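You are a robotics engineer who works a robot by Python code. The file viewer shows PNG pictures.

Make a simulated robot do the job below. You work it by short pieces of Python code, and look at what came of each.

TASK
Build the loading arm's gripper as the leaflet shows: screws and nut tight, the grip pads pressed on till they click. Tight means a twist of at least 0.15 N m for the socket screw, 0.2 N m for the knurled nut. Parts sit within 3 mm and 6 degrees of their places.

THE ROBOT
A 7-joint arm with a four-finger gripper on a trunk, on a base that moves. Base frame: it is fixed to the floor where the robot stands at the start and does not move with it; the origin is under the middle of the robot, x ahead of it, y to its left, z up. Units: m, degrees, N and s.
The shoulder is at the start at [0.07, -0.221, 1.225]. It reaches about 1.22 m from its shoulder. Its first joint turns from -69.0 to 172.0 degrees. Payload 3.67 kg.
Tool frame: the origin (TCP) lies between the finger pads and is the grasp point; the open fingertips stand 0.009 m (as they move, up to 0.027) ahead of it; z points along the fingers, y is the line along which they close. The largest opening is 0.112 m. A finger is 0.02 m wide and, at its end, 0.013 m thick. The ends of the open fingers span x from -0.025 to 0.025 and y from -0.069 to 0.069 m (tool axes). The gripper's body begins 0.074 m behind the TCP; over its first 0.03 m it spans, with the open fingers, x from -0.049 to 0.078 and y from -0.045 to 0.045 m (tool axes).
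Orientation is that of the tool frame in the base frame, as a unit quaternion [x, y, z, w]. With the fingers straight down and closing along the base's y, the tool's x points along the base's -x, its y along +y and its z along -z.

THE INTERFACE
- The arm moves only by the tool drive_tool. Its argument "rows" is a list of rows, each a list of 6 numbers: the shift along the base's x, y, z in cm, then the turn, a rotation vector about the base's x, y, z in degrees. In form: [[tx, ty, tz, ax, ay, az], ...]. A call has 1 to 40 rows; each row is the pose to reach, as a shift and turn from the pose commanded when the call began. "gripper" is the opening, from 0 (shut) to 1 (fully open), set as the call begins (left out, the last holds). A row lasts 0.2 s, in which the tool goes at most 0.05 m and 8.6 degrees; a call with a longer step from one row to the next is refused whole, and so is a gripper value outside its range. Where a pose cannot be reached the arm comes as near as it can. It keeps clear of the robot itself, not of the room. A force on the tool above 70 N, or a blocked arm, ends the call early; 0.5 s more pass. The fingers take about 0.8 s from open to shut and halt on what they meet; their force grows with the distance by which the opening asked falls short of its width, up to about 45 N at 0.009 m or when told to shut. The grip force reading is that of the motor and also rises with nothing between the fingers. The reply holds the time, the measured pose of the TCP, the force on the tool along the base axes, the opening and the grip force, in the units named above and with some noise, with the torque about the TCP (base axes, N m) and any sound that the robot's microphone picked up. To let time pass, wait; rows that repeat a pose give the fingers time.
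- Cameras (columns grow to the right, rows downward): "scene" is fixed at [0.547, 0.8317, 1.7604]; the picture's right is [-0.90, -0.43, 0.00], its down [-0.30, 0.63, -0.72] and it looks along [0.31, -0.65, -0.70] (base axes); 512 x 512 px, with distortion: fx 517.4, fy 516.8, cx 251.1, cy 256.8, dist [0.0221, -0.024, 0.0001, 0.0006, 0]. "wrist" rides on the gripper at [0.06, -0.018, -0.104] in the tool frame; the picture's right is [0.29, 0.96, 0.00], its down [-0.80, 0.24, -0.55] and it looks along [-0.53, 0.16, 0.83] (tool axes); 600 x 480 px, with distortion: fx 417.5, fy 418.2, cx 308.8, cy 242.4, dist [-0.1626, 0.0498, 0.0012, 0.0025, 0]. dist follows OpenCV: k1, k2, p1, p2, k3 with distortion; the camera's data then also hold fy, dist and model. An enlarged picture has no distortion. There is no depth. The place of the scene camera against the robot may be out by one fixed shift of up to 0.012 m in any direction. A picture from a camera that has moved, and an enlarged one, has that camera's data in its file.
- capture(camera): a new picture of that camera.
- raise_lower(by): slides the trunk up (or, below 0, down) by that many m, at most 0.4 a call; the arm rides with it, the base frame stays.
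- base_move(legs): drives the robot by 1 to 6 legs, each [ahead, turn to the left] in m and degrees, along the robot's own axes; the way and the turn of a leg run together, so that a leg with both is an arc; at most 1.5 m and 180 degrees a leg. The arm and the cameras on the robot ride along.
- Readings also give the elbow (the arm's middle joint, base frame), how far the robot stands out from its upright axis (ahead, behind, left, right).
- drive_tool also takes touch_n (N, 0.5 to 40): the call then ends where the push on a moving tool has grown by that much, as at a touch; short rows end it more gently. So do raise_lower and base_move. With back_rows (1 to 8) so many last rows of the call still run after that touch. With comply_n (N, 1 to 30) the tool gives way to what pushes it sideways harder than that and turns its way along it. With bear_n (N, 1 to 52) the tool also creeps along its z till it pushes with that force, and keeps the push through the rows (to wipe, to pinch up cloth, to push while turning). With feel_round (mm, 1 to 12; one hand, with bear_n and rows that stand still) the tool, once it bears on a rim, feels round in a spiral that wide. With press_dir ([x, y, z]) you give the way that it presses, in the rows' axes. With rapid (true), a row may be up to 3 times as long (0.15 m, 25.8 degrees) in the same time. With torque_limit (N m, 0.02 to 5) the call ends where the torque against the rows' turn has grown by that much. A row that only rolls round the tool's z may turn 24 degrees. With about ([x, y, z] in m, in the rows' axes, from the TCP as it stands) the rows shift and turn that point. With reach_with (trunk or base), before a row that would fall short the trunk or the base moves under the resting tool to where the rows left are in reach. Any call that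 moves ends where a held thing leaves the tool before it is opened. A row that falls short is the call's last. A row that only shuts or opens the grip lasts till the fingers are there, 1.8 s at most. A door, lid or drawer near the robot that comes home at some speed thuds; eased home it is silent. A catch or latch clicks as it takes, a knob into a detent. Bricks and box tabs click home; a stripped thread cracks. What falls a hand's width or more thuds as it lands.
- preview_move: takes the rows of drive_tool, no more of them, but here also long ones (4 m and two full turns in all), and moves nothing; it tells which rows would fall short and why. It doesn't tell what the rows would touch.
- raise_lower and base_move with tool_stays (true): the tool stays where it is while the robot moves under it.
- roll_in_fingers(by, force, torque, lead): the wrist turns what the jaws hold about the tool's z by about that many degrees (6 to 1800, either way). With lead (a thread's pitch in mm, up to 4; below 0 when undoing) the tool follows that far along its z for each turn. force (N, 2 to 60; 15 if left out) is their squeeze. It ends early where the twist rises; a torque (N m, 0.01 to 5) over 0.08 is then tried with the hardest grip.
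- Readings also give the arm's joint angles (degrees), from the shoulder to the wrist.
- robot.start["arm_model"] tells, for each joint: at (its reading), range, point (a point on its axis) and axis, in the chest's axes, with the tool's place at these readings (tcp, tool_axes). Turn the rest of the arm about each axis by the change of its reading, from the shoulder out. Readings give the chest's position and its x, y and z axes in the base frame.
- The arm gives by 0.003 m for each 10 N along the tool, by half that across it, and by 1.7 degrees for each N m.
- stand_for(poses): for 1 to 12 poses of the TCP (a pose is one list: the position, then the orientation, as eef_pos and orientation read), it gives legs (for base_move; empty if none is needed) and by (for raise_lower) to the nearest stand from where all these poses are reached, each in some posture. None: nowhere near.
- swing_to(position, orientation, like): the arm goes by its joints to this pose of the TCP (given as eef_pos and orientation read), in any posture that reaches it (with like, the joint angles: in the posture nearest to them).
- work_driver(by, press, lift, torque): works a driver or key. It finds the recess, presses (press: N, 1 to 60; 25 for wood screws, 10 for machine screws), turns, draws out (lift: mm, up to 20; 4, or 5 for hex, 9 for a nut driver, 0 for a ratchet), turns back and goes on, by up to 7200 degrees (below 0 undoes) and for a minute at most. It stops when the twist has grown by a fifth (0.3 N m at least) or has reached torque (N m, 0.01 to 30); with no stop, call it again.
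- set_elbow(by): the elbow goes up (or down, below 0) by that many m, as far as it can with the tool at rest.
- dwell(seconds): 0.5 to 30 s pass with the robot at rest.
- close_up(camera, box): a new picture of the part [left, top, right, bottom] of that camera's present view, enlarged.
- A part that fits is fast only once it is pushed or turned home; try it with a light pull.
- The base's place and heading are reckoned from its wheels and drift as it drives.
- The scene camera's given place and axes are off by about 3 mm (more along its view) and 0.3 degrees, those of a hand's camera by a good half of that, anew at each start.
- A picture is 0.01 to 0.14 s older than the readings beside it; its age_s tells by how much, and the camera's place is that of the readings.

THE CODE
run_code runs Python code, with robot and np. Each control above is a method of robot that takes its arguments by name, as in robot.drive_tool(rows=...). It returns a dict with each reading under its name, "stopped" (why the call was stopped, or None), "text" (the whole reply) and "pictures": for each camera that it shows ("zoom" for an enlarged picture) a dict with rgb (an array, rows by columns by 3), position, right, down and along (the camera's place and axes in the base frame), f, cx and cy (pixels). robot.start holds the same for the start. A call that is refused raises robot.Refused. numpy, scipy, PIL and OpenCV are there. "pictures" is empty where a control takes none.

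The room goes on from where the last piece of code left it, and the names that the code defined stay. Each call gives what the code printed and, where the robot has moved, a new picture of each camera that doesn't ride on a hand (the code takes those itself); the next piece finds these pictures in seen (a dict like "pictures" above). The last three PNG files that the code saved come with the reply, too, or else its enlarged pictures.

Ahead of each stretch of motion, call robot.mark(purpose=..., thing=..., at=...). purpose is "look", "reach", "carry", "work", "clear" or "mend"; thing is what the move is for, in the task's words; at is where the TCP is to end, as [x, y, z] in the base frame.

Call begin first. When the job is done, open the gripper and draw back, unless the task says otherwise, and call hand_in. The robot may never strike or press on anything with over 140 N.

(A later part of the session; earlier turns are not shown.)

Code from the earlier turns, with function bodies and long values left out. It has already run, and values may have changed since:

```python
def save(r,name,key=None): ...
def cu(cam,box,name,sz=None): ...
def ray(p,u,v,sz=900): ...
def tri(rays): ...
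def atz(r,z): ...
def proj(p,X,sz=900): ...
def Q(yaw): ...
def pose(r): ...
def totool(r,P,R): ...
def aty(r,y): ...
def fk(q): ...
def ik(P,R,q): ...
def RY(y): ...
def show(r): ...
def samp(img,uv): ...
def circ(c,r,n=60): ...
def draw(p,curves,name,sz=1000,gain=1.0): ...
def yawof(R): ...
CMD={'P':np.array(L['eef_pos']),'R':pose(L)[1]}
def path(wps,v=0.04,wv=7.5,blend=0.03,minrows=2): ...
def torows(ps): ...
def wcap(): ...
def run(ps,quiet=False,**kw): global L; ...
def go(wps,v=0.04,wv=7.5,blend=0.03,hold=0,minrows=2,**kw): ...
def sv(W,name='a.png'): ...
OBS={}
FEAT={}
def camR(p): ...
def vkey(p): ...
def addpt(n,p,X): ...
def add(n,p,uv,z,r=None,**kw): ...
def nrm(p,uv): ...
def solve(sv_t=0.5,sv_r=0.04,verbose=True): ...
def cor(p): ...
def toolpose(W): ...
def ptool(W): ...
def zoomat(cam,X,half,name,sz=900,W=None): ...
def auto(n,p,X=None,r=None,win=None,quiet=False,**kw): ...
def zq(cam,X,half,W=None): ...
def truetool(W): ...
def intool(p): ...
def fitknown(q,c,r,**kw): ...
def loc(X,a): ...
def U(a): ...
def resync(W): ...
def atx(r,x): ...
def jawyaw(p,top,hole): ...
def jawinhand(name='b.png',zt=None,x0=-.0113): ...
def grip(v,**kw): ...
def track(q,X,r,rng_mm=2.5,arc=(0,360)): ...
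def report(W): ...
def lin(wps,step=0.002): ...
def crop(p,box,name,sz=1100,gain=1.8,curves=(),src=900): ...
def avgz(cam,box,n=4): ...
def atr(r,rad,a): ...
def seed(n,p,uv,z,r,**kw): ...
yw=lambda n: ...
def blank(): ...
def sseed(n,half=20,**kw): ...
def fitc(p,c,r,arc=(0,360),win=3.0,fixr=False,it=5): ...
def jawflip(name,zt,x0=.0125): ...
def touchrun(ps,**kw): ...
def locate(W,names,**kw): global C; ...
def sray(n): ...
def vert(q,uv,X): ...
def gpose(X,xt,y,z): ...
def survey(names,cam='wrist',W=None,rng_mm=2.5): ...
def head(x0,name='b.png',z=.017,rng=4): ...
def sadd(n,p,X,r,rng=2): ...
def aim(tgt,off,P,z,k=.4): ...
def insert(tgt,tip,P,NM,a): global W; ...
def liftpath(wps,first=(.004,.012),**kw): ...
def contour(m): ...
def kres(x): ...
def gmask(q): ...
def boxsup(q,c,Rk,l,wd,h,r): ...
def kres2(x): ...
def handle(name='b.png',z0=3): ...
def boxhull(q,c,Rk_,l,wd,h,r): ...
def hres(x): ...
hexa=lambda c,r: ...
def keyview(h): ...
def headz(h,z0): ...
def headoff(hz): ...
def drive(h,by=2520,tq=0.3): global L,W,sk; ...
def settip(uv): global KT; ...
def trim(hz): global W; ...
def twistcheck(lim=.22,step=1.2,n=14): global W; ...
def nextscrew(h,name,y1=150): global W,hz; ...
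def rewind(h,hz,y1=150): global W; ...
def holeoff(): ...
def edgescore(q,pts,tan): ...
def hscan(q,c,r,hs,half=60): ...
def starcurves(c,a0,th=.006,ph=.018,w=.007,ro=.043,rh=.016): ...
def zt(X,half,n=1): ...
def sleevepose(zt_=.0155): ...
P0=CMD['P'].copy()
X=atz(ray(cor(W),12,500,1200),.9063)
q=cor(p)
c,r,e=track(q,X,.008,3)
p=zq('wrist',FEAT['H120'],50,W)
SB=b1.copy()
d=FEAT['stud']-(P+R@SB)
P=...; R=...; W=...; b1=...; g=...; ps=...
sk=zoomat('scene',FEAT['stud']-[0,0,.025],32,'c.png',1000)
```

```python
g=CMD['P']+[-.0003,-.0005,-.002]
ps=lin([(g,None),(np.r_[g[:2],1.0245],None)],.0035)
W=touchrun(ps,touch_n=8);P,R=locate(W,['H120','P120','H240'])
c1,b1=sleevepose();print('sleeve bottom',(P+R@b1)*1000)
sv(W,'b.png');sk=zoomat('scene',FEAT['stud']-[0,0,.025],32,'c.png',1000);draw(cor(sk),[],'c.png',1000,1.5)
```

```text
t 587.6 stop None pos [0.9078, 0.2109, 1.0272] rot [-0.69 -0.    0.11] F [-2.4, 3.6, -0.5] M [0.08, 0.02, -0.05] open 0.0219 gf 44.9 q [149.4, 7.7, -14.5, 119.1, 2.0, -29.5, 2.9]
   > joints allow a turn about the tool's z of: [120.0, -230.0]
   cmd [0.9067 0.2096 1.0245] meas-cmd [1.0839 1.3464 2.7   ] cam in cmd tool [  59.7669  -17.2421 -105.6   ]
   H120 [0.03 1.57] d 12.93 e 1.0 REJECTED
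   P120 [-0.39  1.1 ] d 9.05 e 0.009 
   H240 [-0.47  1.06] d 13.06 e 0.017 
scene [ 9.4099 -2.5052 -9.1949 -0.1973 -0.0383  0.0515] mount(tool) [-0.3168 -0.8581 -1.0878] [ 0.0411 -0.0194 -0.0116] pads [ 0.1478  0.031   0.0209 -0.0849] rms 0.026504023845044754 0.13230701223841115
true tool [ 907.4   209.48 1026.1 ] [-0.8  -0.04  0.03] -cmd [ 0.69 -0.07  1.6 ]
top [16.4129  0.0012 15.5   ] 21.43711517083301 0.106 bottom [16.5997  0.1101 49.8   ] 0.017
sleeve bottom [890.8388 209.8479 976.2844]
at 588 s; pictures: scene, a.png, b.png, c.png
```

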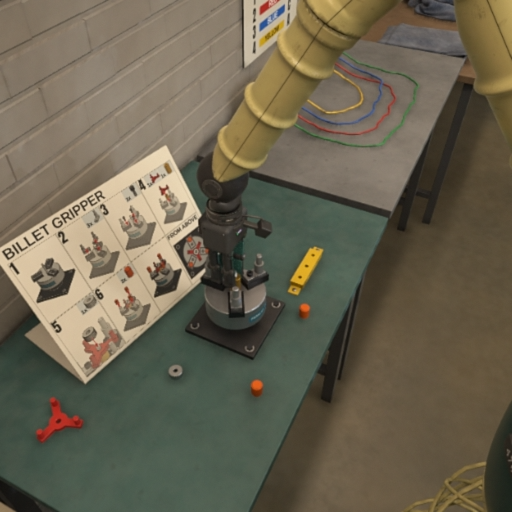

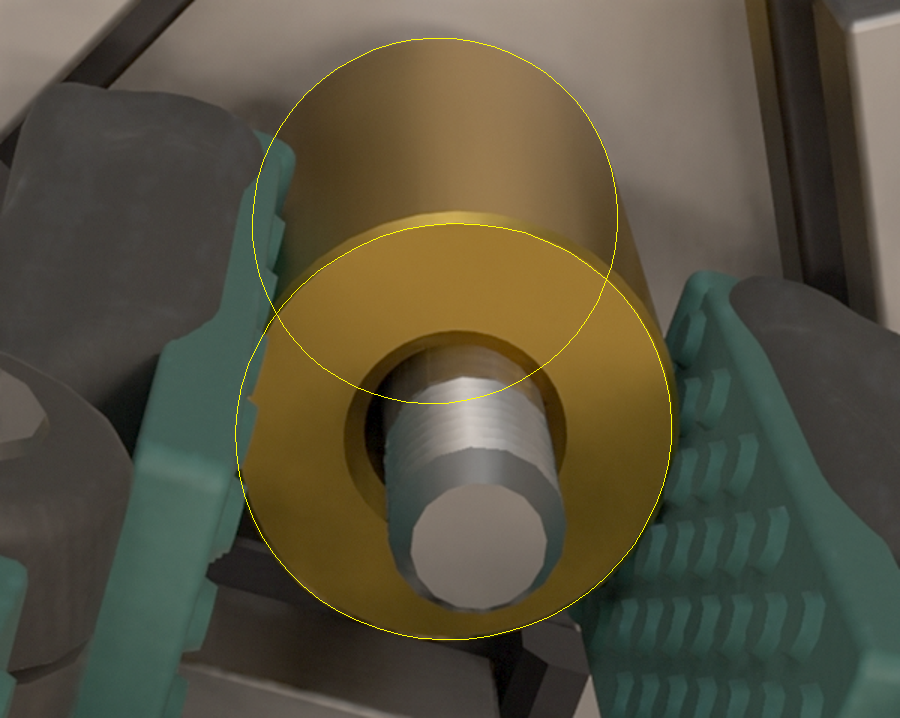

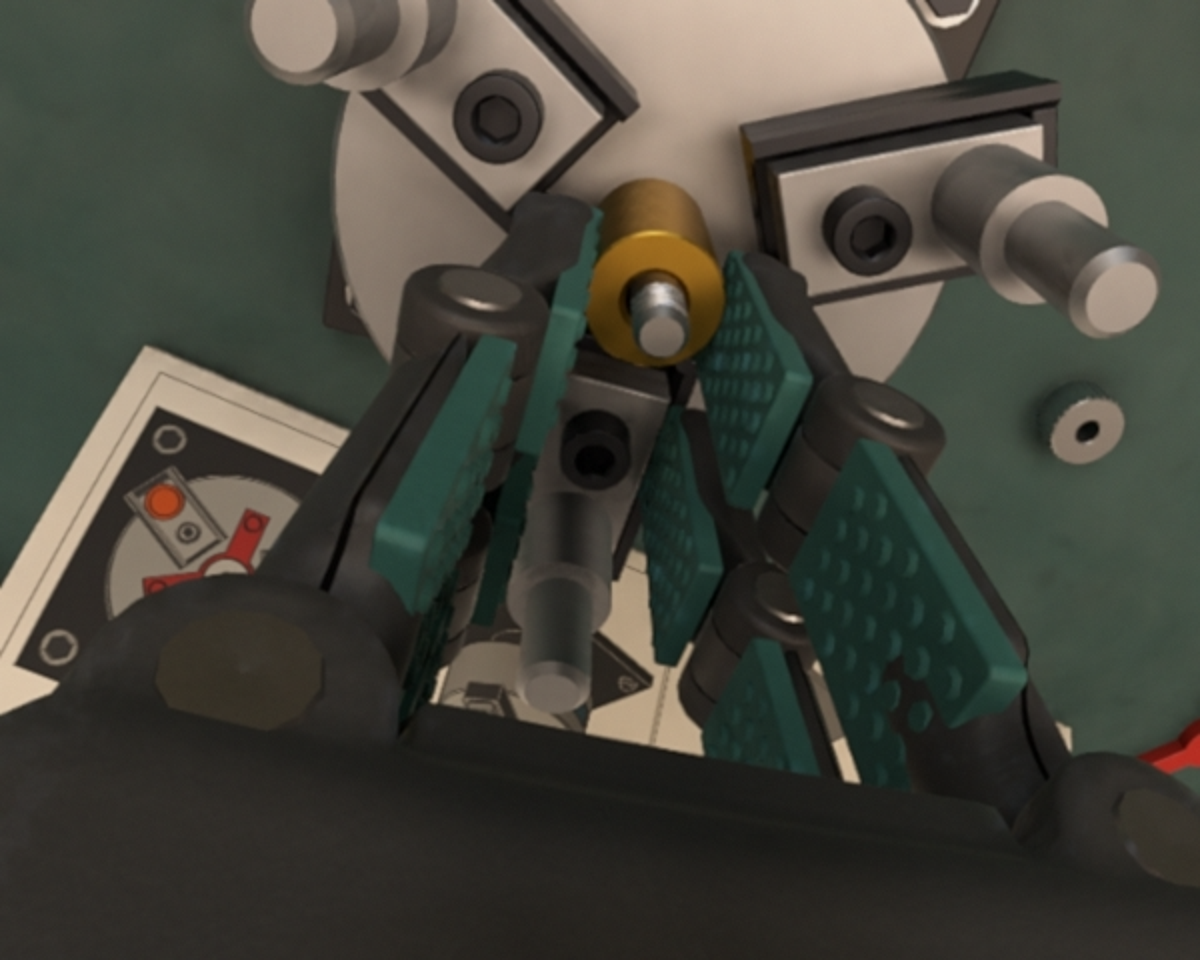

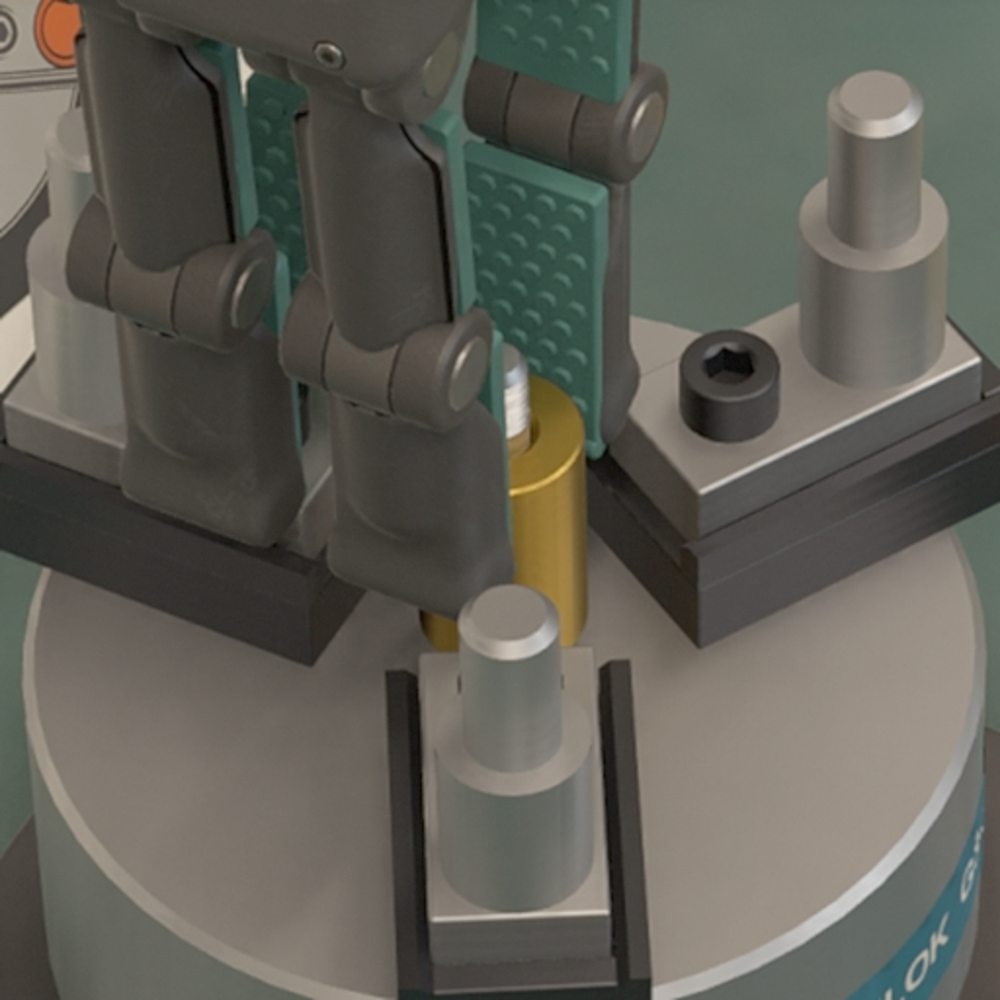

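```python
robot.mark(purpose='clear',thing='brass sleeve',at=list(CMD['P']+[0,0,.06]))
W=grip(.235);sv(W,'b.png')
sk=zoomat('scene',FEAT['stud']-[0,0,.025],32,'c.png',1000);draw(cor(sk),[],'c.png',1000,1.5)
SC=(FEAT['sp1']+FEAT['sp2']+FEAT['sp3'])/3;ya=np.degrees(np.arctan2(*(FEAT['sp3']-SC)[1::-1]));print(SC,ya)
g=gpose(SC,.043,ya,.945)
P0=CMD['P'].copy()
ps=liftpath([(P0+[0,0,.085],yawof(CMD['R'])),([1.0,.50,1.06],62),(g+[-.005,0,.05],ya),(g,ya)],first=(.005,.016),v=.04,blend=.025)
for P,R in ps: print((P*1000).round(0),round(yawof(R)),end='; ')
print(robot.preview_move(rows=torows(ps+[(np.r_[g[:2],.907],RY(ya))]))['text'][:300]);blank()
```

```text
t 589.4 stop None pos [0.9084, 0.2097, 1.025] rot [-0.69 -0.    0.11] F [-0.6, 0.2, 0.8] M [0.0, 0.0, -0.01] open 0.0259 gf 0.1 q [149.4, 7.6, -14.5, 119.1, 2.0, -29.4, 2.9]
   > mean force: [-0.15, 0.53, -0.15]
   > joints allow a turn about the tool's z of: [120.0, -230.0]
   cmd [0.9067 0.2096 1.0245] meas-cmd [1.6839 0.1464 0.5   ] cam in cmd tool [  58.0522  -18.2168 -105.5   ]
[1.0704 0.5635 0.9037] 79.92204780413712
[ 907.  210. 1029.] -1; [ 907.  210. 1040.] -1; [ 907.  210. 1058.] -1; [ 907.  210. 1092.] -1; [ 916.  240. 1104.] 6; [ 927.  274. 1099.] 13; [ 938.  308. 1093.] 21; [ 949.  343. 1087.] 28; [ 961.  377. 1081.] 35; [ 972.  411. 1075.] 43; [ 983.  446. 1069.] 50; [ 994.  480. 1063.] 58; [1010.  514. 1051.] 64; [1030.  543. 1033.] 69; [1050.  572. 1015.] 74; [1069.  600.  995.] 79; [1076.  606.  962.] 80; [1078.  606.  945.] 80; every row is in reach
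at 589 s; pictures: scene, b.png, c.png, z.png
```

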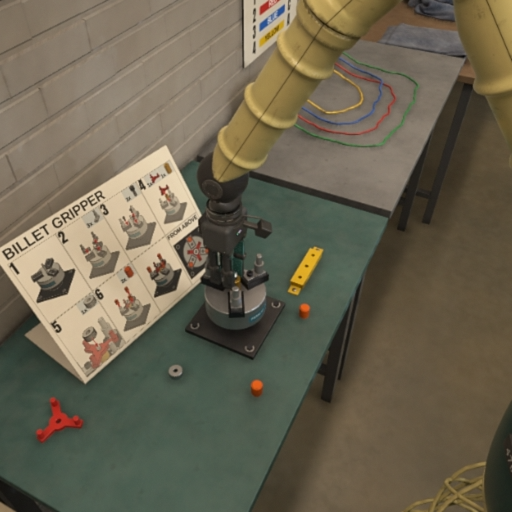

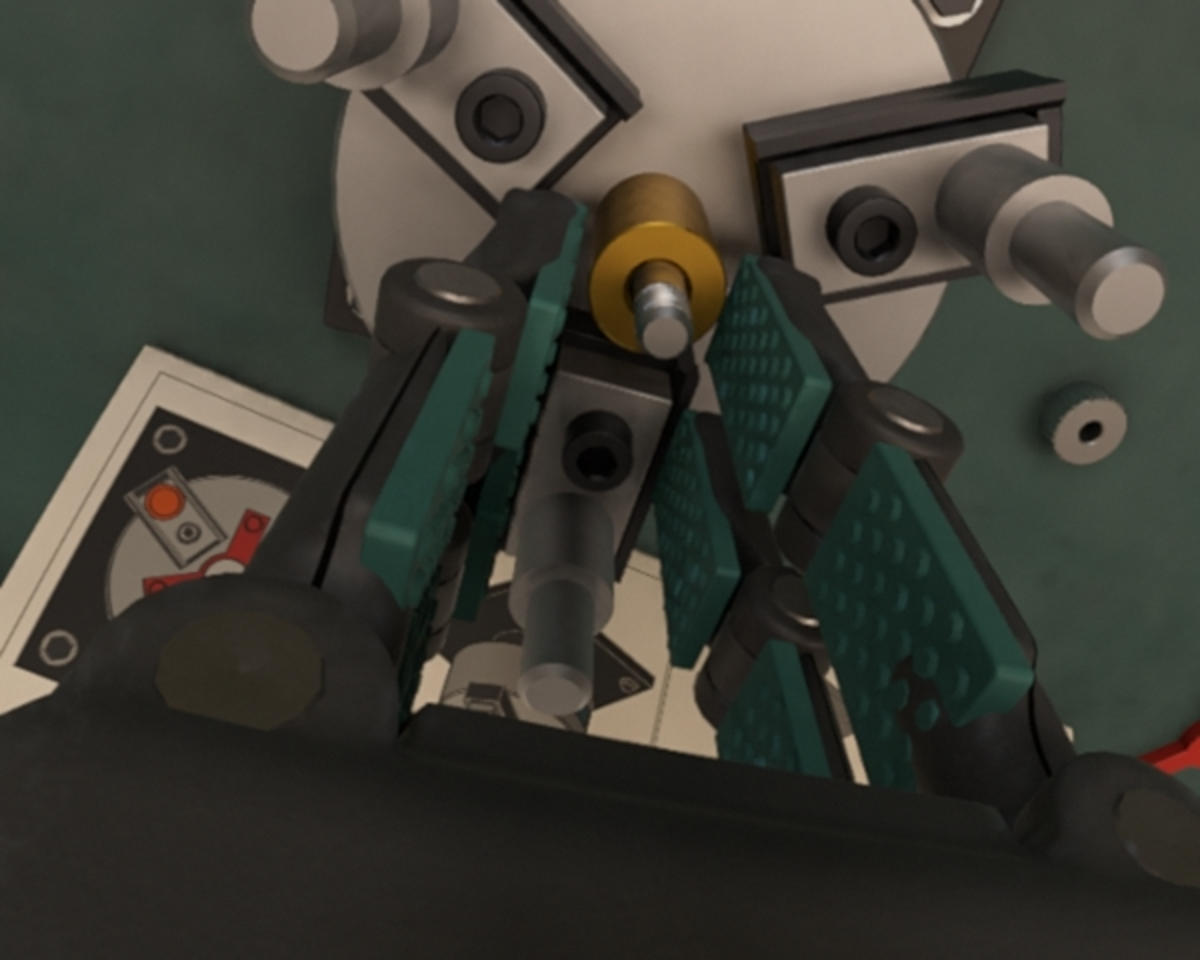

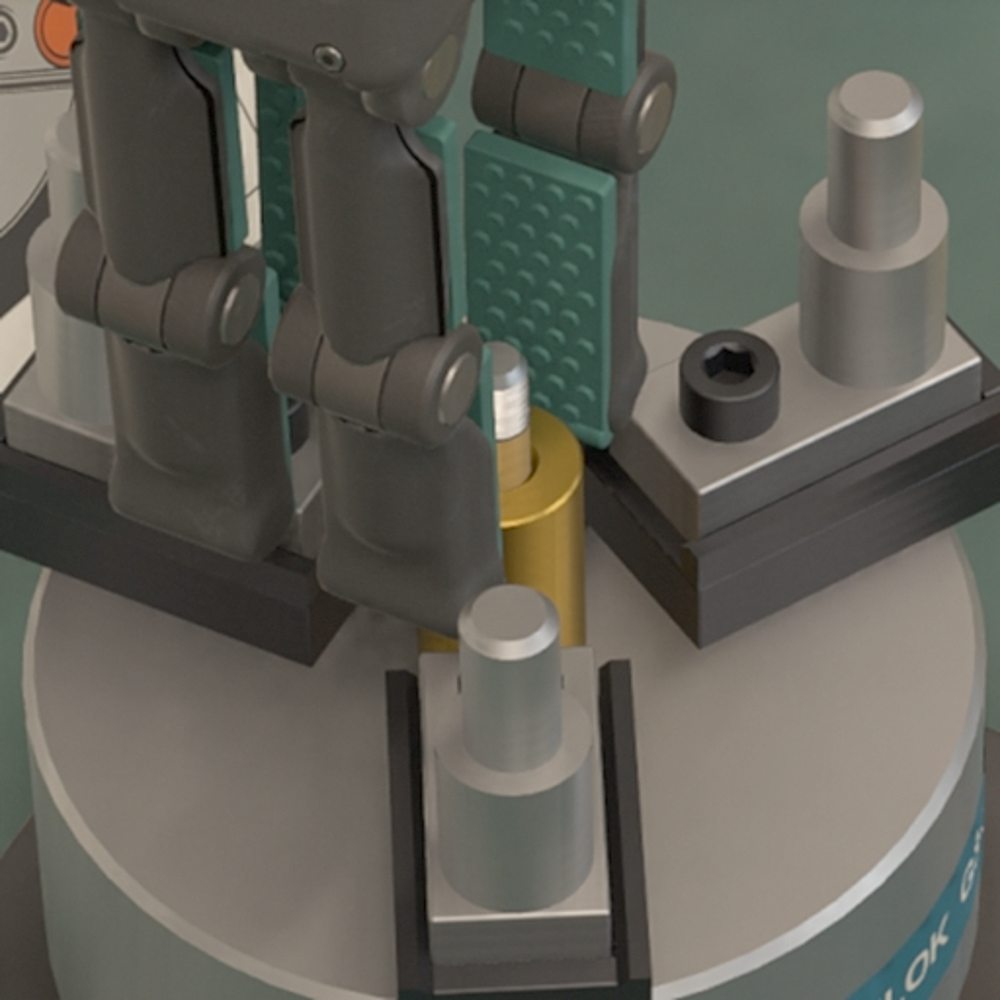

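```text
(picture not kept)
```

```python
P,R=locate(W,['stud','P120','P240','H240'])
X=np.r_[FEAT['stud'][:2],1.0055];q=cor(zq('wrist',X,60,W));c,r,e=track(q,X,.0106,2);print('sleeve top',c*1000,r*2000,e,'z by size',(q['position'][2]-(q['position'][2]-c[2])*.0106/r)*1000)
robot.mark(purpose='reach',thing='red star',at=[g[0],g[1],.908])
W=run(ps+[ps[-1]]);sv(W,'b.png')
P,R=locate(W,['sp1','sp2','sp3'],rng_mm=4)
SC=(FEAT['sp1']+FEAT['sp2']+FEAT['sp3'])/3
print('centre in tool',R.T@(SC-P)*1000,'pin',R.T@(FEAT['sp3']-P)*1000)
draw(cor(W),starcurves(SC-[0,0,.016],ya,th=.008,ph=.016),'b.png',1200,1.3);blank()
```

```text
stud [1.37 0.09] d 6.03 e 0.023 
   P120 [1.1  0.67] d 9.09 e 0.009 
   P240 [ 1.13 -0.17] d 9.09 e 0.015 
   H240 [1.28 0.1 ] d 13.13 e 0.018 
scene [ 9.3831 -2.6996 -9.0412 -0.2073 -0.0447  0.0548] mount(tool) [-0.2808 -0.8532 -1.1234] [ 0.0371 -0.024  -0.0146] pads [ 0.1653  0.0317  0.0344 -0.0883] rms 0.026764746605572643 0.13352767595701298
true tool [ 907.79  209.34 1025.4 ] [-0.69 -0.07 -0.06] -cmd [ 1.07 -0.22  0.9 ]
sleeve top [ 890.9018  210.1594 1005.5   ] 21.220502382178353 0.019333128762711177 z by size 1005.620742771793
t 593.6 stop None pos [1.0783, 0.6047, 0.9439] rot [80.02  0.   -0.  ] F [-0.2, 0.7, 0.2] M [0.0, 0.01, -0.04] open 0.0259 gf 0.0 q [119.0, -1.5, 16.2, 70.5, -17.6, -50.6, -39.1]
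   > joints allow a turn about the tool's z of: [140.0, -150.0]
   cmd [1.078  0.6058 0.945 ] meas-cmd [ 0.3345 -1.1386 -1.1   ] cam in cmd tool [  61.4322  -17.4537 -104.9   ]
sp1 out of view
   sp2 [-0.36  0.97] d 10.08 e 0.012 
   sp3 [-0.16  1.27] d 10.09 e 0.013 
scene [ 9.0099 -2.5364 -8.6588 -0.2091 -0.0591  0.0498] mount(tool) [-0.2414 -0.8803 -1.1782] [ 0.0334 -0.0153 -0.0235] pads [ 0.1941  0.0338  0.0611 -0.0928] rms 0.026632324240198915 0.1353128123365318
true tool [1077.45  604.08  945.34] [80.1  -0.21  0.1 ] -cmd [-0.52 -1.76  0.34]
centre in tool [41.037   0.103  41.3325] pin [ 5.0728  0.004  41.3975]
at 594 s; pictures: scene, b.png, z.png
```

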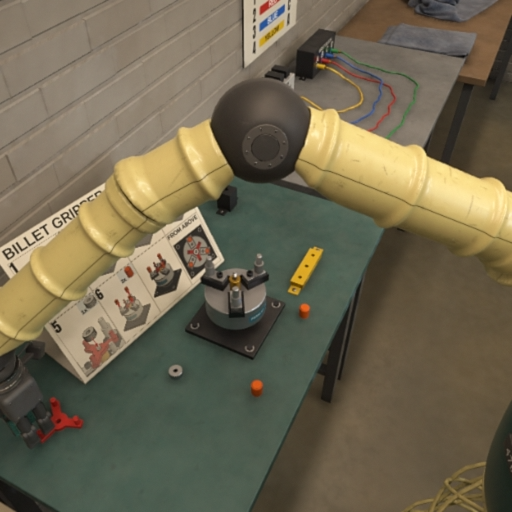

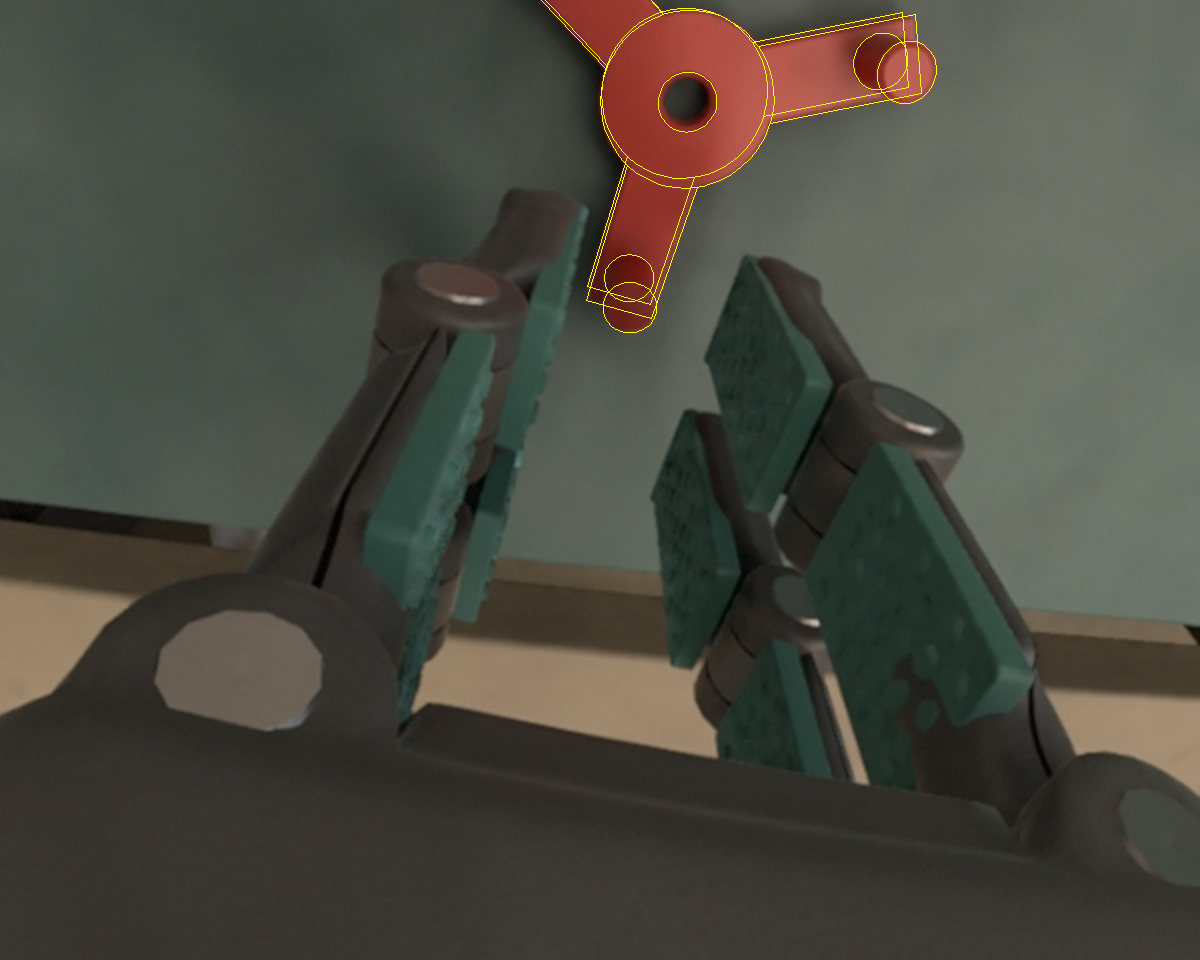

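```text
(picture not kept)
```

```python
g=aim(SC,np.array([.0425,0,0]),P,.908,.3)
ps=lin([(g+[0,0,.022],None),(g+[0,0,.005],None)],.005)
sv_=dict(CMD);CMD['P']=ps[-1][0];ps+=lin([(g,None)],.0018);CMD.update(sv_)
W=touchrun(ps,touch_n=3.5)
P,R=locate(W,['sp2','sp3'],rng_mm=4)
SC=(FEAT['sp1']+FEAT['sp2']+FEAT['sp3'])/3
print('centre in tool',R.T@(SC-P)*1000,'pin',R.T@(FEAT['sp3']-P)*1000)
draw(cor(W),starcurves(SC-[0,0,.016],ya,th=.008,ph=.016),'b.png',1200,1.3)
sk=zoomat('scene',FEAT['sp3'],32,'c.png',1000);draw(cor(sk),[],'c.png',1000,1.7);blank()
```

```text
t 596.3 stop None pos [1.0796, 0.6053, 0.9074] rot [79.93  0.   -0.  ] F [-0.2, 0.1, -0.4] M [0.01, 0.0, -0.06] open 0.0259 gf 0.0 q [116.1, -1.9, 15.7, 69.6, -17.9, -48.6, -39.0]
   > joints allow a turn about the tool's z of: [150.0, -150.0]
   cmd [1.078  0.6061 0.908 ] meas-cmd [ 1.5669 -0.8157 -0.6   ] cam in cmd tool [  60.8397  -19.5142 -103.6   ]
   sp2 [ 1.72 -0.41] d 9.98 e 0.01 
   sp3 [ 1.47 -0.61] d 10.0 e 0.01 
scene [ 9.2558 -2.2567 -8.4692 -0.2139 -0.041   0.0673] mount(tool) [-0.2622 -0.8282 -1.1411] [ 0.0372 -0.0331 -0.0015] pads [ 0.1734  0.0333  0.03   -0.0897] rms 0.02654155942069789 0.13573449285491193
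true tool [1078.53  605.33  908.  ] [80.1  -0.23  0.01] -cmd [ 0.5  -0.79 -0.  ]
centre in tool [42.2985  0.5444  4.2505] pin [6.3215 0.4293 4.2531]
at 596 s; pictures: scene, b.png, c.png, z.png
```

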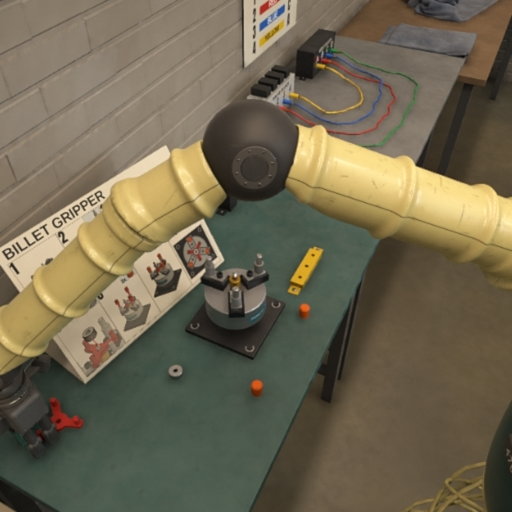

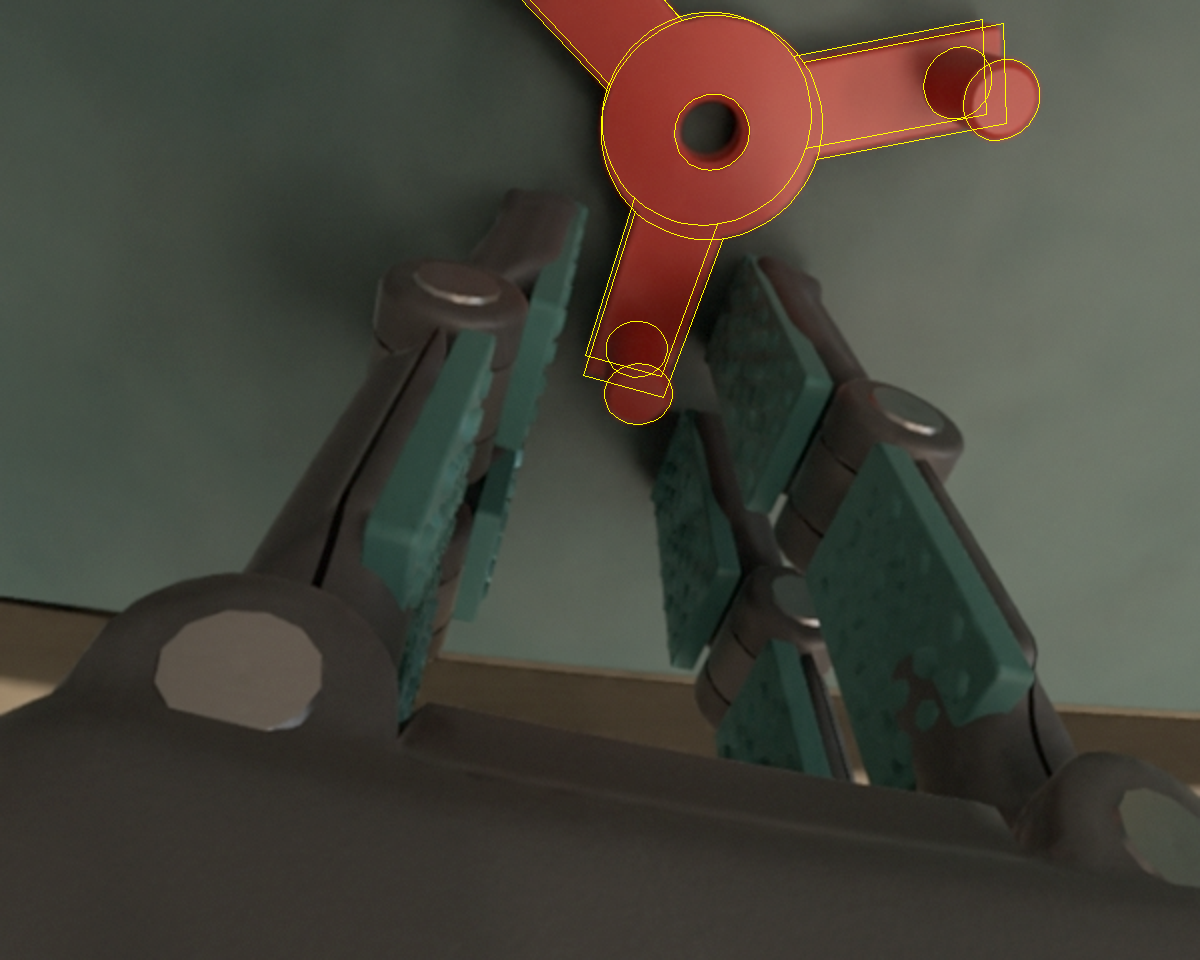

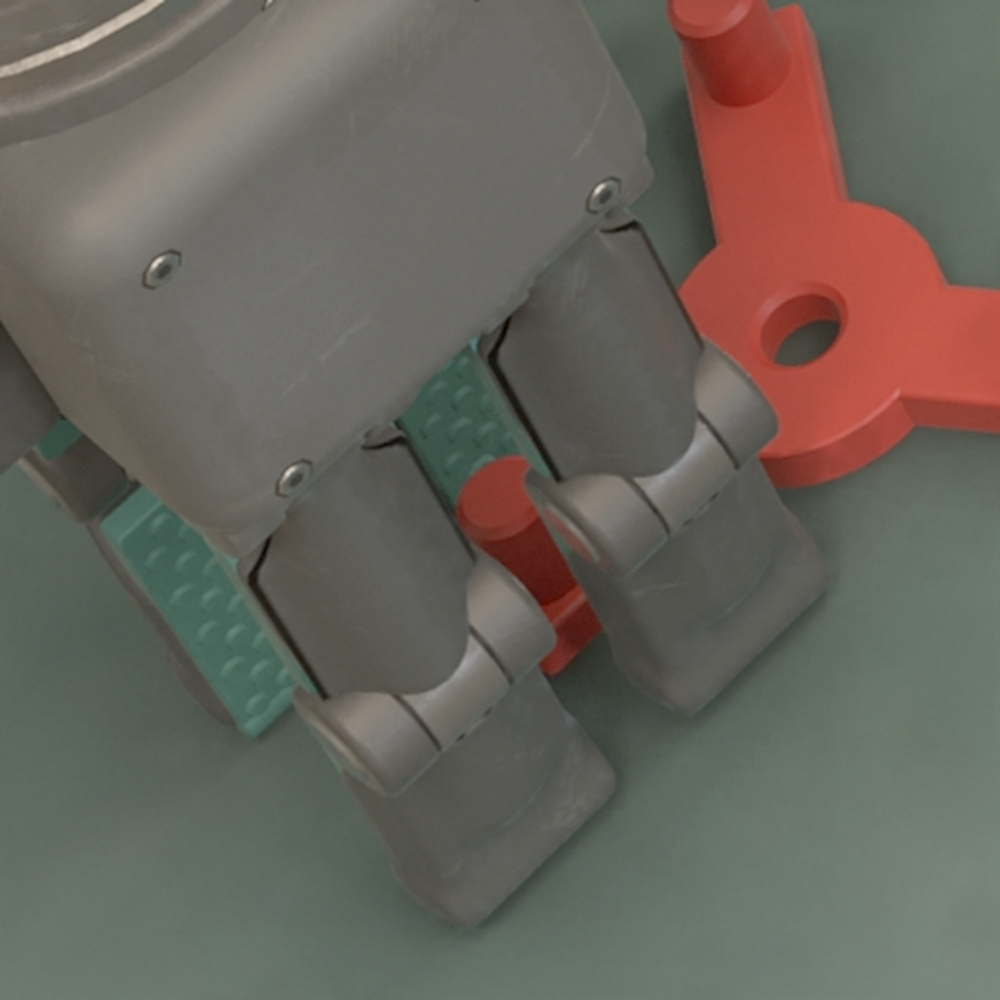

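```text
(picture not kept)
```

```python
def starpose():
    out=[];cs=[]
    for X,r in(([.0423,0,.0203],.0055),([.0063,0,.0043],.005),([.0603,.0312,.0043],.005)):
        qt=zt(X,50);c,rr,e=track(qt,np.array(X),r,2);o=qt['position'];cz=o+(c-o)*r/rr
        print(c*1000,round(rr*2000,2),round(e,3),'by size',cz*1000);out.append(c);cs.append(circ(c,rr))
    draw(zt([.04,.005,.02],150),cs,'a.png',1000,1.3);return out
s0=starpose()
W=grip(0)
s1_=starpose();blank()
```

```text
[42.2642  0.5784 20.3   ] 11.15 0.01 by size [42.4928  0.3245 18.659 ]
[6.2888 0.4455 4.3   ] 10.06 0.011 by size [6.6072 0.3307 3.6481]
[60.1725 31.7777  4.3   ] 10.05 0.01 by size [60.1702 31.5041  3.7084]
t 597.1 stop None pos [1.0785, 0.6057, 0.9081] rot [79.93  0.   -0.  ] F [-0.2, 0.2, -0.7] M [0.0, 0.01, 0.01] open 0.0141 gf 44.8 q [116.2, -1.9, 15.7, 69.7, -17.9, -48.6, -39.0]
   > mean force: [0.01, -0.15, 0.26]
   > joints allow a turn about the tool's z of: [150.0, -150.0]
   cmd [1.078  0.6061 0.908 ] meas-cmd [ 0.4669 -0.4157  0.1   ] cam in cmd tool [  62.0758  -17.7025 -104.7   ]
[42.2648  0.0296 20.3   ] 11.1 0.01 by size [42.4205 -0.1384 19.1823]
[ 6.471  -0.1919  4.3   ] 10.01 0.015 by size [ 6.5485 -0.2191  4.1408]
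[60.0426 31.1024  4.3   ] 10.0 0.011 by size [60.0426 31.1162  4.3302]
at 597 s; pictures: scene, a.png, z.png
```

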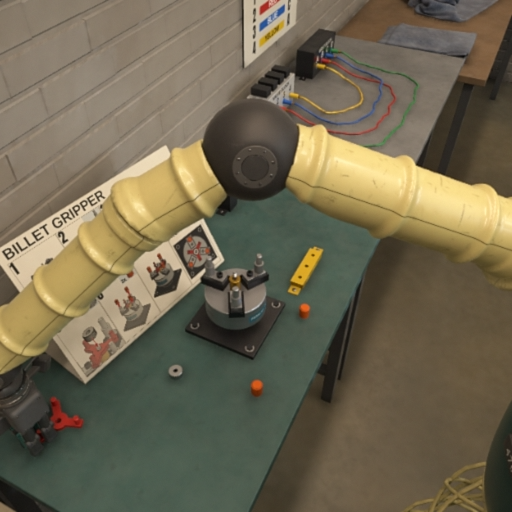

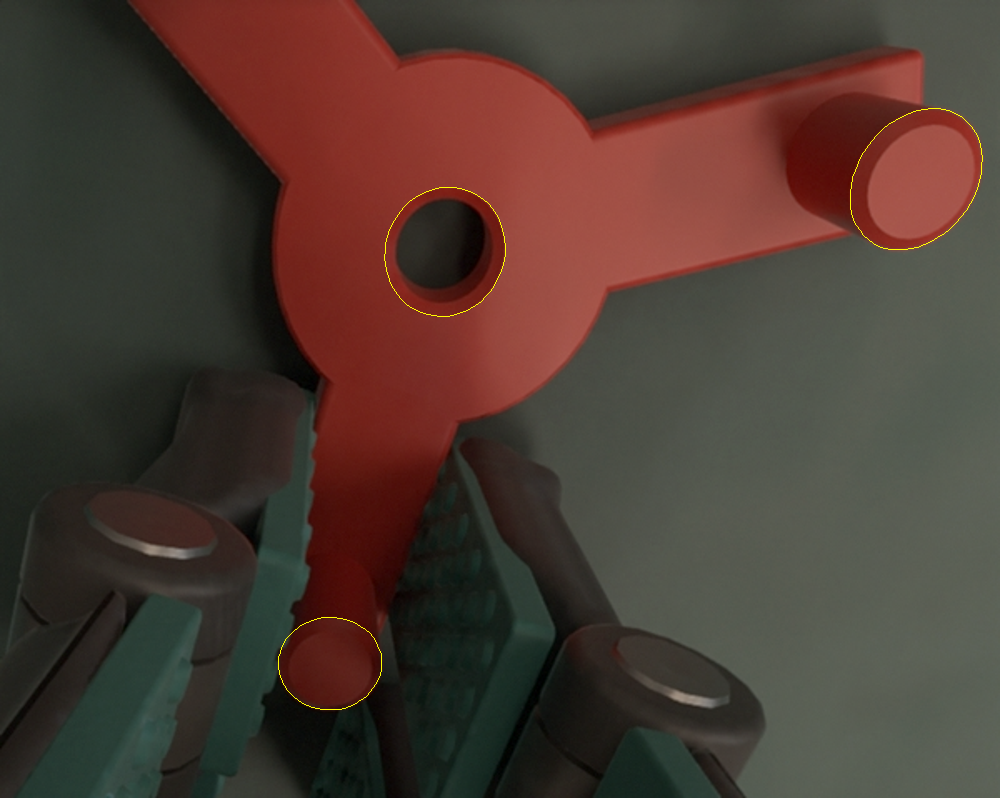

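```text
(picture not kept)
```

```python
SB=np.array([.0423,0,.0283]);Rs=RY(59.3)
g=FEAT['stud']+[0,0,.007]-Rs@SB
robot.mark(purpose='carry',thing='red star',at=[g[0],g[1],1.034])
P0=CMD['P'].copy()
ps=liftpath([(P0+[-.005,0,.075],None),([.975,.45,1.075],69),(g+[0,0,.03],59.3),(g,59.3)],v=.038,blend=.025)
W=run(ps+[ps[-1]]);sv(W,'b.png')
s1_=starpose()
qt=zt([.0423,0,.03],40);draw(qt,[],'a.png',900,1.3)
sk=zoomat('scene',FEAT['stud'],32,'c.png',1000);draw(cor(sk),[],'c.png',1000,1.5)
```

```text
t 601.3 stop None pos [0.9138, 0.2464, 1.0612] rot [59.33 -0.06 -0.1 ] F [-0.8, 0.1, -0.5] M [-0.03, 0.01, -0.01] open 0.0141 gf 44.9 q [153.3, 15.5, -4.7, 117.5, -20.4, -35.7, -33.6]
   > joints allow a turn about the tool's z of: [150.0, -170.0]
   cmd [0.912  0.2467 1.0598] meas-cmd [ 1.8005 -0.3348  1.3968] cam in cmd tool [  59.725   -17.7853 -106.4968]
[42.2845 -0.0145 20.3   ] 11.1 0.01 by size [42.4351 -0.1768 19.2176]
[ 6.499  -0.1598  4.3   ] 9.99 0.016 by size [ 6.4278 -0.1348  4.4465]
[60.1147 31.0245  4.3   ] 9.99 0.009 by size [60.1149 31.0564  4.3699]
at 601 s; pictures: scene, b.png, a.png, c.png
```

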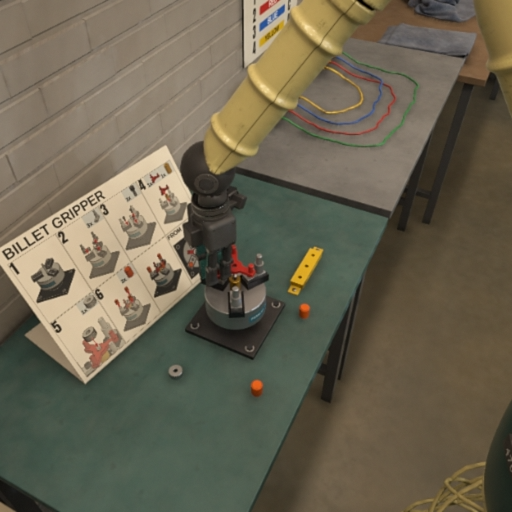

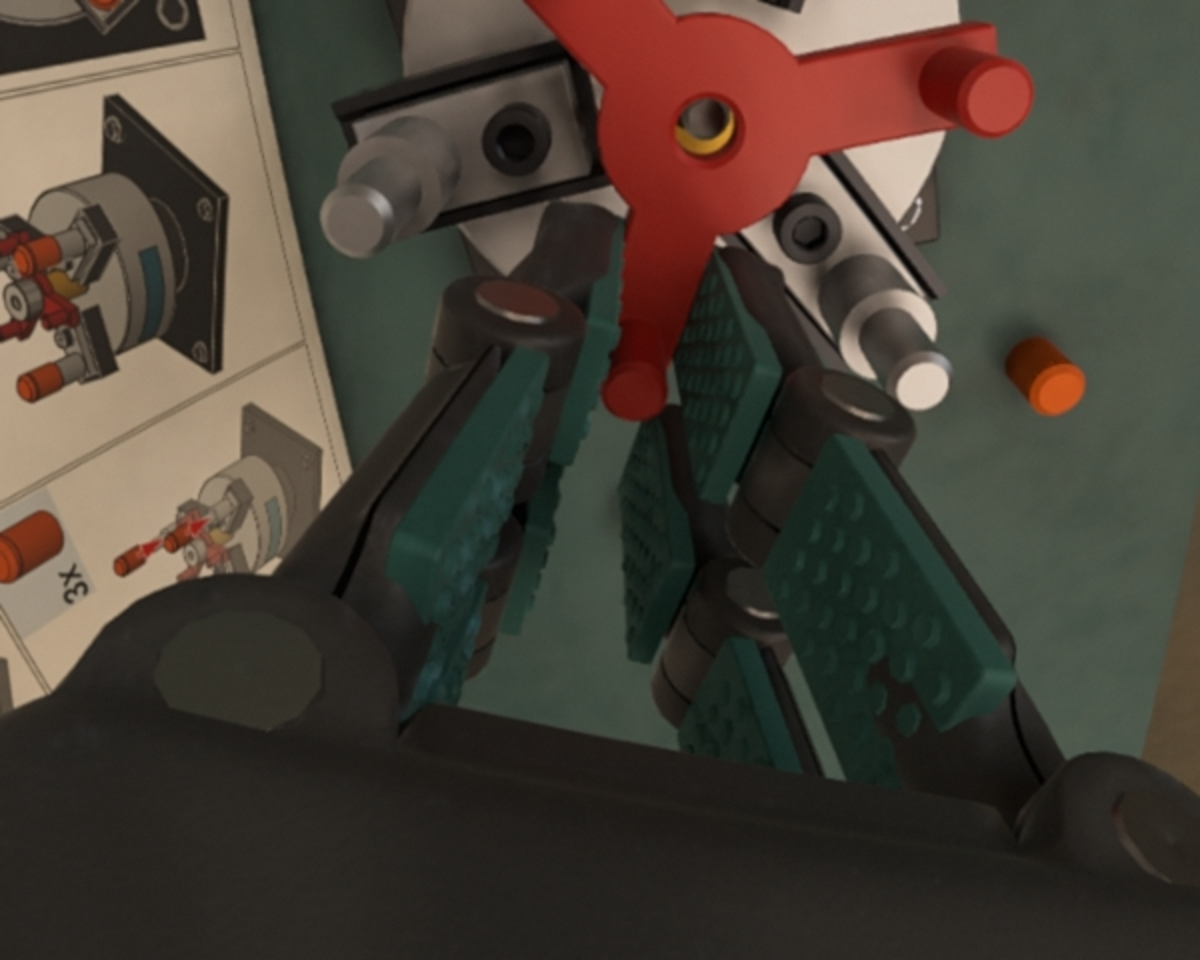

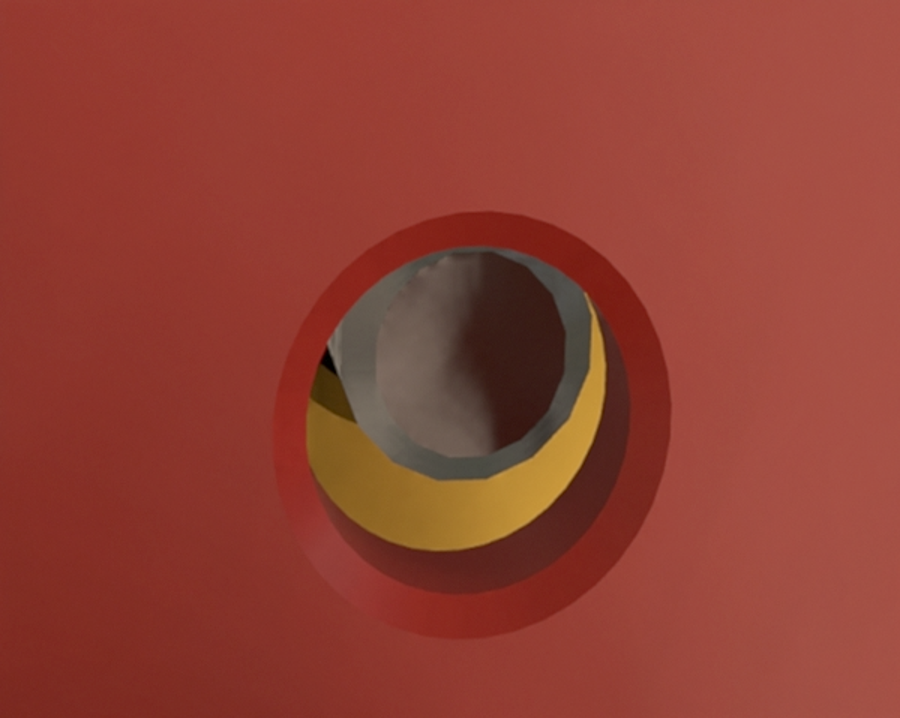

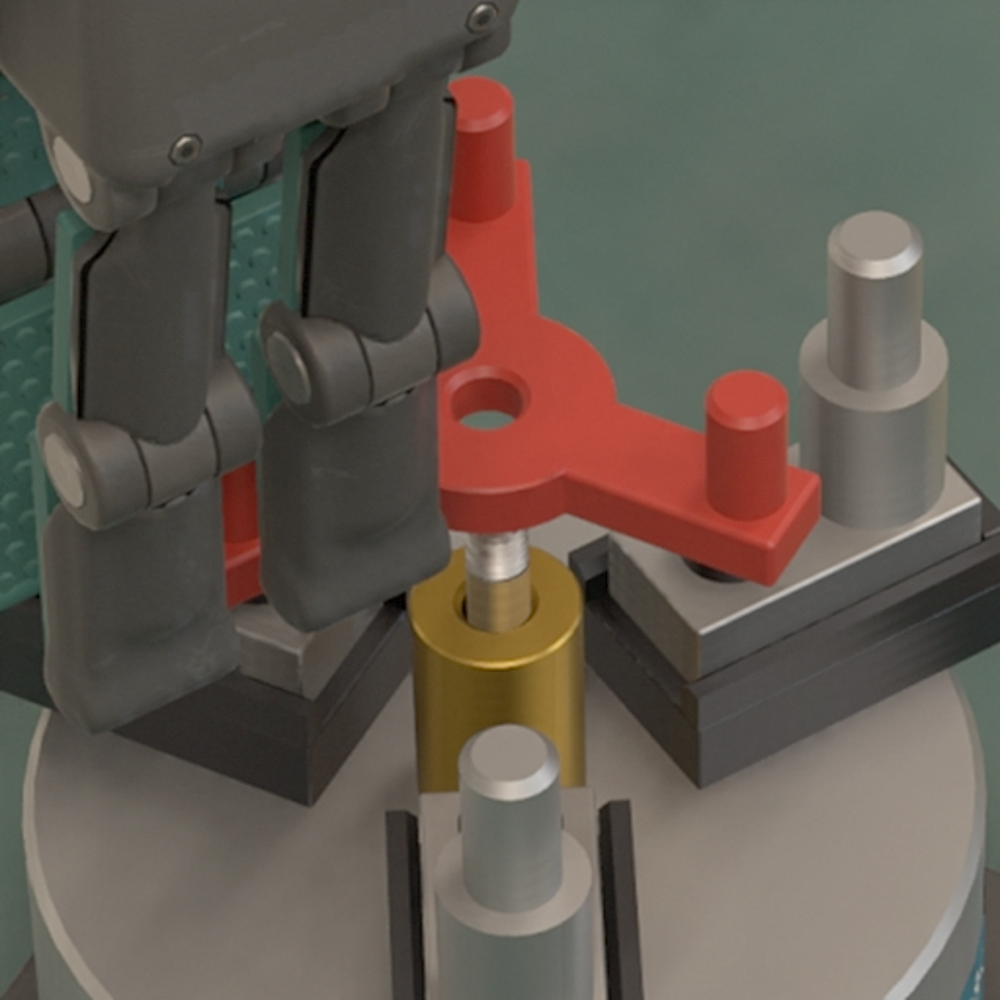

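```python
P,R=locate(W,['P0','P120','stud','pad1'],rng_mm=3)
d=FEAT['stud']-(P+R@SB);print('stud - bore',d*1000)
g=aim(FEAT['stud'],SB,P,FEAT['stud'][2]+.0283+.0015,.5)
W=go([(g,None)],v=.005)
P,R=locate(W,['P0','P120','stud','pad1'])
d=FEAT['stud']-(P+R@SB);print('stud - bore',d*1000)
if np.hypot(*d[:2])<.0016:
    g=aim(FEAT['stud'],SB,P,CMD['P'][2]-.0015,.5)
    ps=lin([(g,None),(np.r_[g[:2],1.031],None)],.002)
    W=touchrun(ps,touch_n=5);P,R=locate(W,['P0','stud','pad1'])
    s1_=starpose();print('star bottom',(P+R@SB)*1000)
sv(W,'b.png');sk=zoomat('scene',FEAT['stud'],32,'c.png',1000);draw(cor(sk),[],'c.png',1000,1.5);blank()
```

```text
P0 [-0.96  1.42] d 9.02 e 0.012 
   P120 [-1.05  1.57] d 9.07 e 0.011 
   stud [-0.99  1.39] d 5.98 e 0.024 
   pad1 [-1.16  1.95] d 16.03 e 0.032 
scene [ 9.2981 -2.393  -8.3881 -0.2226 -0.0407  0.0668] mount(tool) [-0.2431 -0.8352 -1.1852] [ 0.0405 -0.0316 -0.0057] pads [ 0.1926  0.0357  0.0527 -0.0928] rms 0.026335588517485815 0.13663443949287138
true tool [ 913.19  245.64 1061.98] [59.3  -0.17 -0.16] -cmd [ 1.19 -1.09  2.18]
stud - bore [-1.3144  1.1844 -9.1779]
t 602.2 stop None pos [0.9122, 0.2475, 1.0547] rot [59.33 -0.06 -0.1 ] F [0.0, 1.1, -0.9] M [0.02, 0.01, -0.03] open 0.0141 gf 44.7 q [152.7, 15.4, -4.7, 117.7, -20.5, -34.9, -33.5]
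   > joints allow a turn about the tool's z of: [150.0, -180.0]
   cmd [0.9114 0.2473 1.0543] meas-cmd [0.8353 0.2026 0.3582] cam in cmd tool [  60.9998  -18.6989 -103.7582]
   P0 [-0.97 -0.61] d 8.93 e 0.01 
   P120 [-0.31 -1.02] d 8.98 e 0.012 
   stud [-0.5  -0.65] d 5.94 e 0.021 
   pad1 [-0.36 -0.94] d 15.94 e 0.025 
scene [ 9.343  -2.4776 -8.4093 -0.2268 -0.0396  0.0659] mount(tool) [-0.2547 -0.8324 -1.1779] [ 0.0431 -0.0324 -0.0061] pads [ 0.1874  0.0351  0.0509 -0.0919] rms 0.026229412191556015 0.13598652324989788
true tool [ 912.07  246.32 1054.82] [59.34 -0.11 -0.14] -cmd [ 0.71 -0.98  0.48]
stud - bore [-0.2016  0.505  -2.0589]
t 605.4 stop stopped in row 12: the force on the tool changed by as much as was asked; the commanded pose now lies on the row's line, as far along as the tool got pos [0.9129, 0.2465, 1.0343] rot [59.33  0.04 -0.16] F [-0.7, -0.3, 0.5] M [-0.05, 0.04, 0.01] open 0.0141 gf 44.9 q [150.6, 15.3, -4.8, 117.8, -20.7, -32.8, -33.2]
   > joints allow a turn about the tool's z of: [160.0, -180.0]
   > stopped in row 12: the force on the tool changed by as much as was asked; the commanded pose now lies on the row's line, as far along as the tool got
   cmd [0.9116 0.2472 1.031 ] meas-cmd [ 1.3021 -0.7309  3.3   ] cam in cmd tool [  59.3984  -18.5235 -107.1   ]
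   cmd now [0.9116 0.2472 1.0341]
   P0 [-0.36 -0.01] d 8.95 e 0.012 
   stud [-0.12 -0.07] d 5.98 e 0.019 
   pad1 [-0.28 -0.43] d 15.97 e 0.033 
scene [ 9.3366 -2.5313 -8.3982 -0.2294 -0.041   0.0649] mount(tool) [-0.25   -0.8262 -1.1797] [ 0.0425 -0.0354 -0.0054] pads [ 0.1881  0.0353  0.0509 -0.0922] rms 0.02610739259185808 0.13623595594012372
true tool [ 912.54  247.   1034.16] [59.3  -0.06 -0.24] -cmd [ 0.94 -0.23  0.1 ]
[42.3028 -0.0476 20.3   ] 11.1 0.01 by size [42.4575 -0.2141 19.1874]
[ 6.5052 -0.149   4.3   ] 9.99 0.015 by size [ 6.4731 -0.1377  4.3661]
[60.1714 30.9837  4.3   ] 9.99 0.01 by size [60.1717 31.0168  4.3727]
star bottom [ 890.9765  210.5148 1005.9916]
at 605 s; pictures: scene, b.png, c.png, z.png
```

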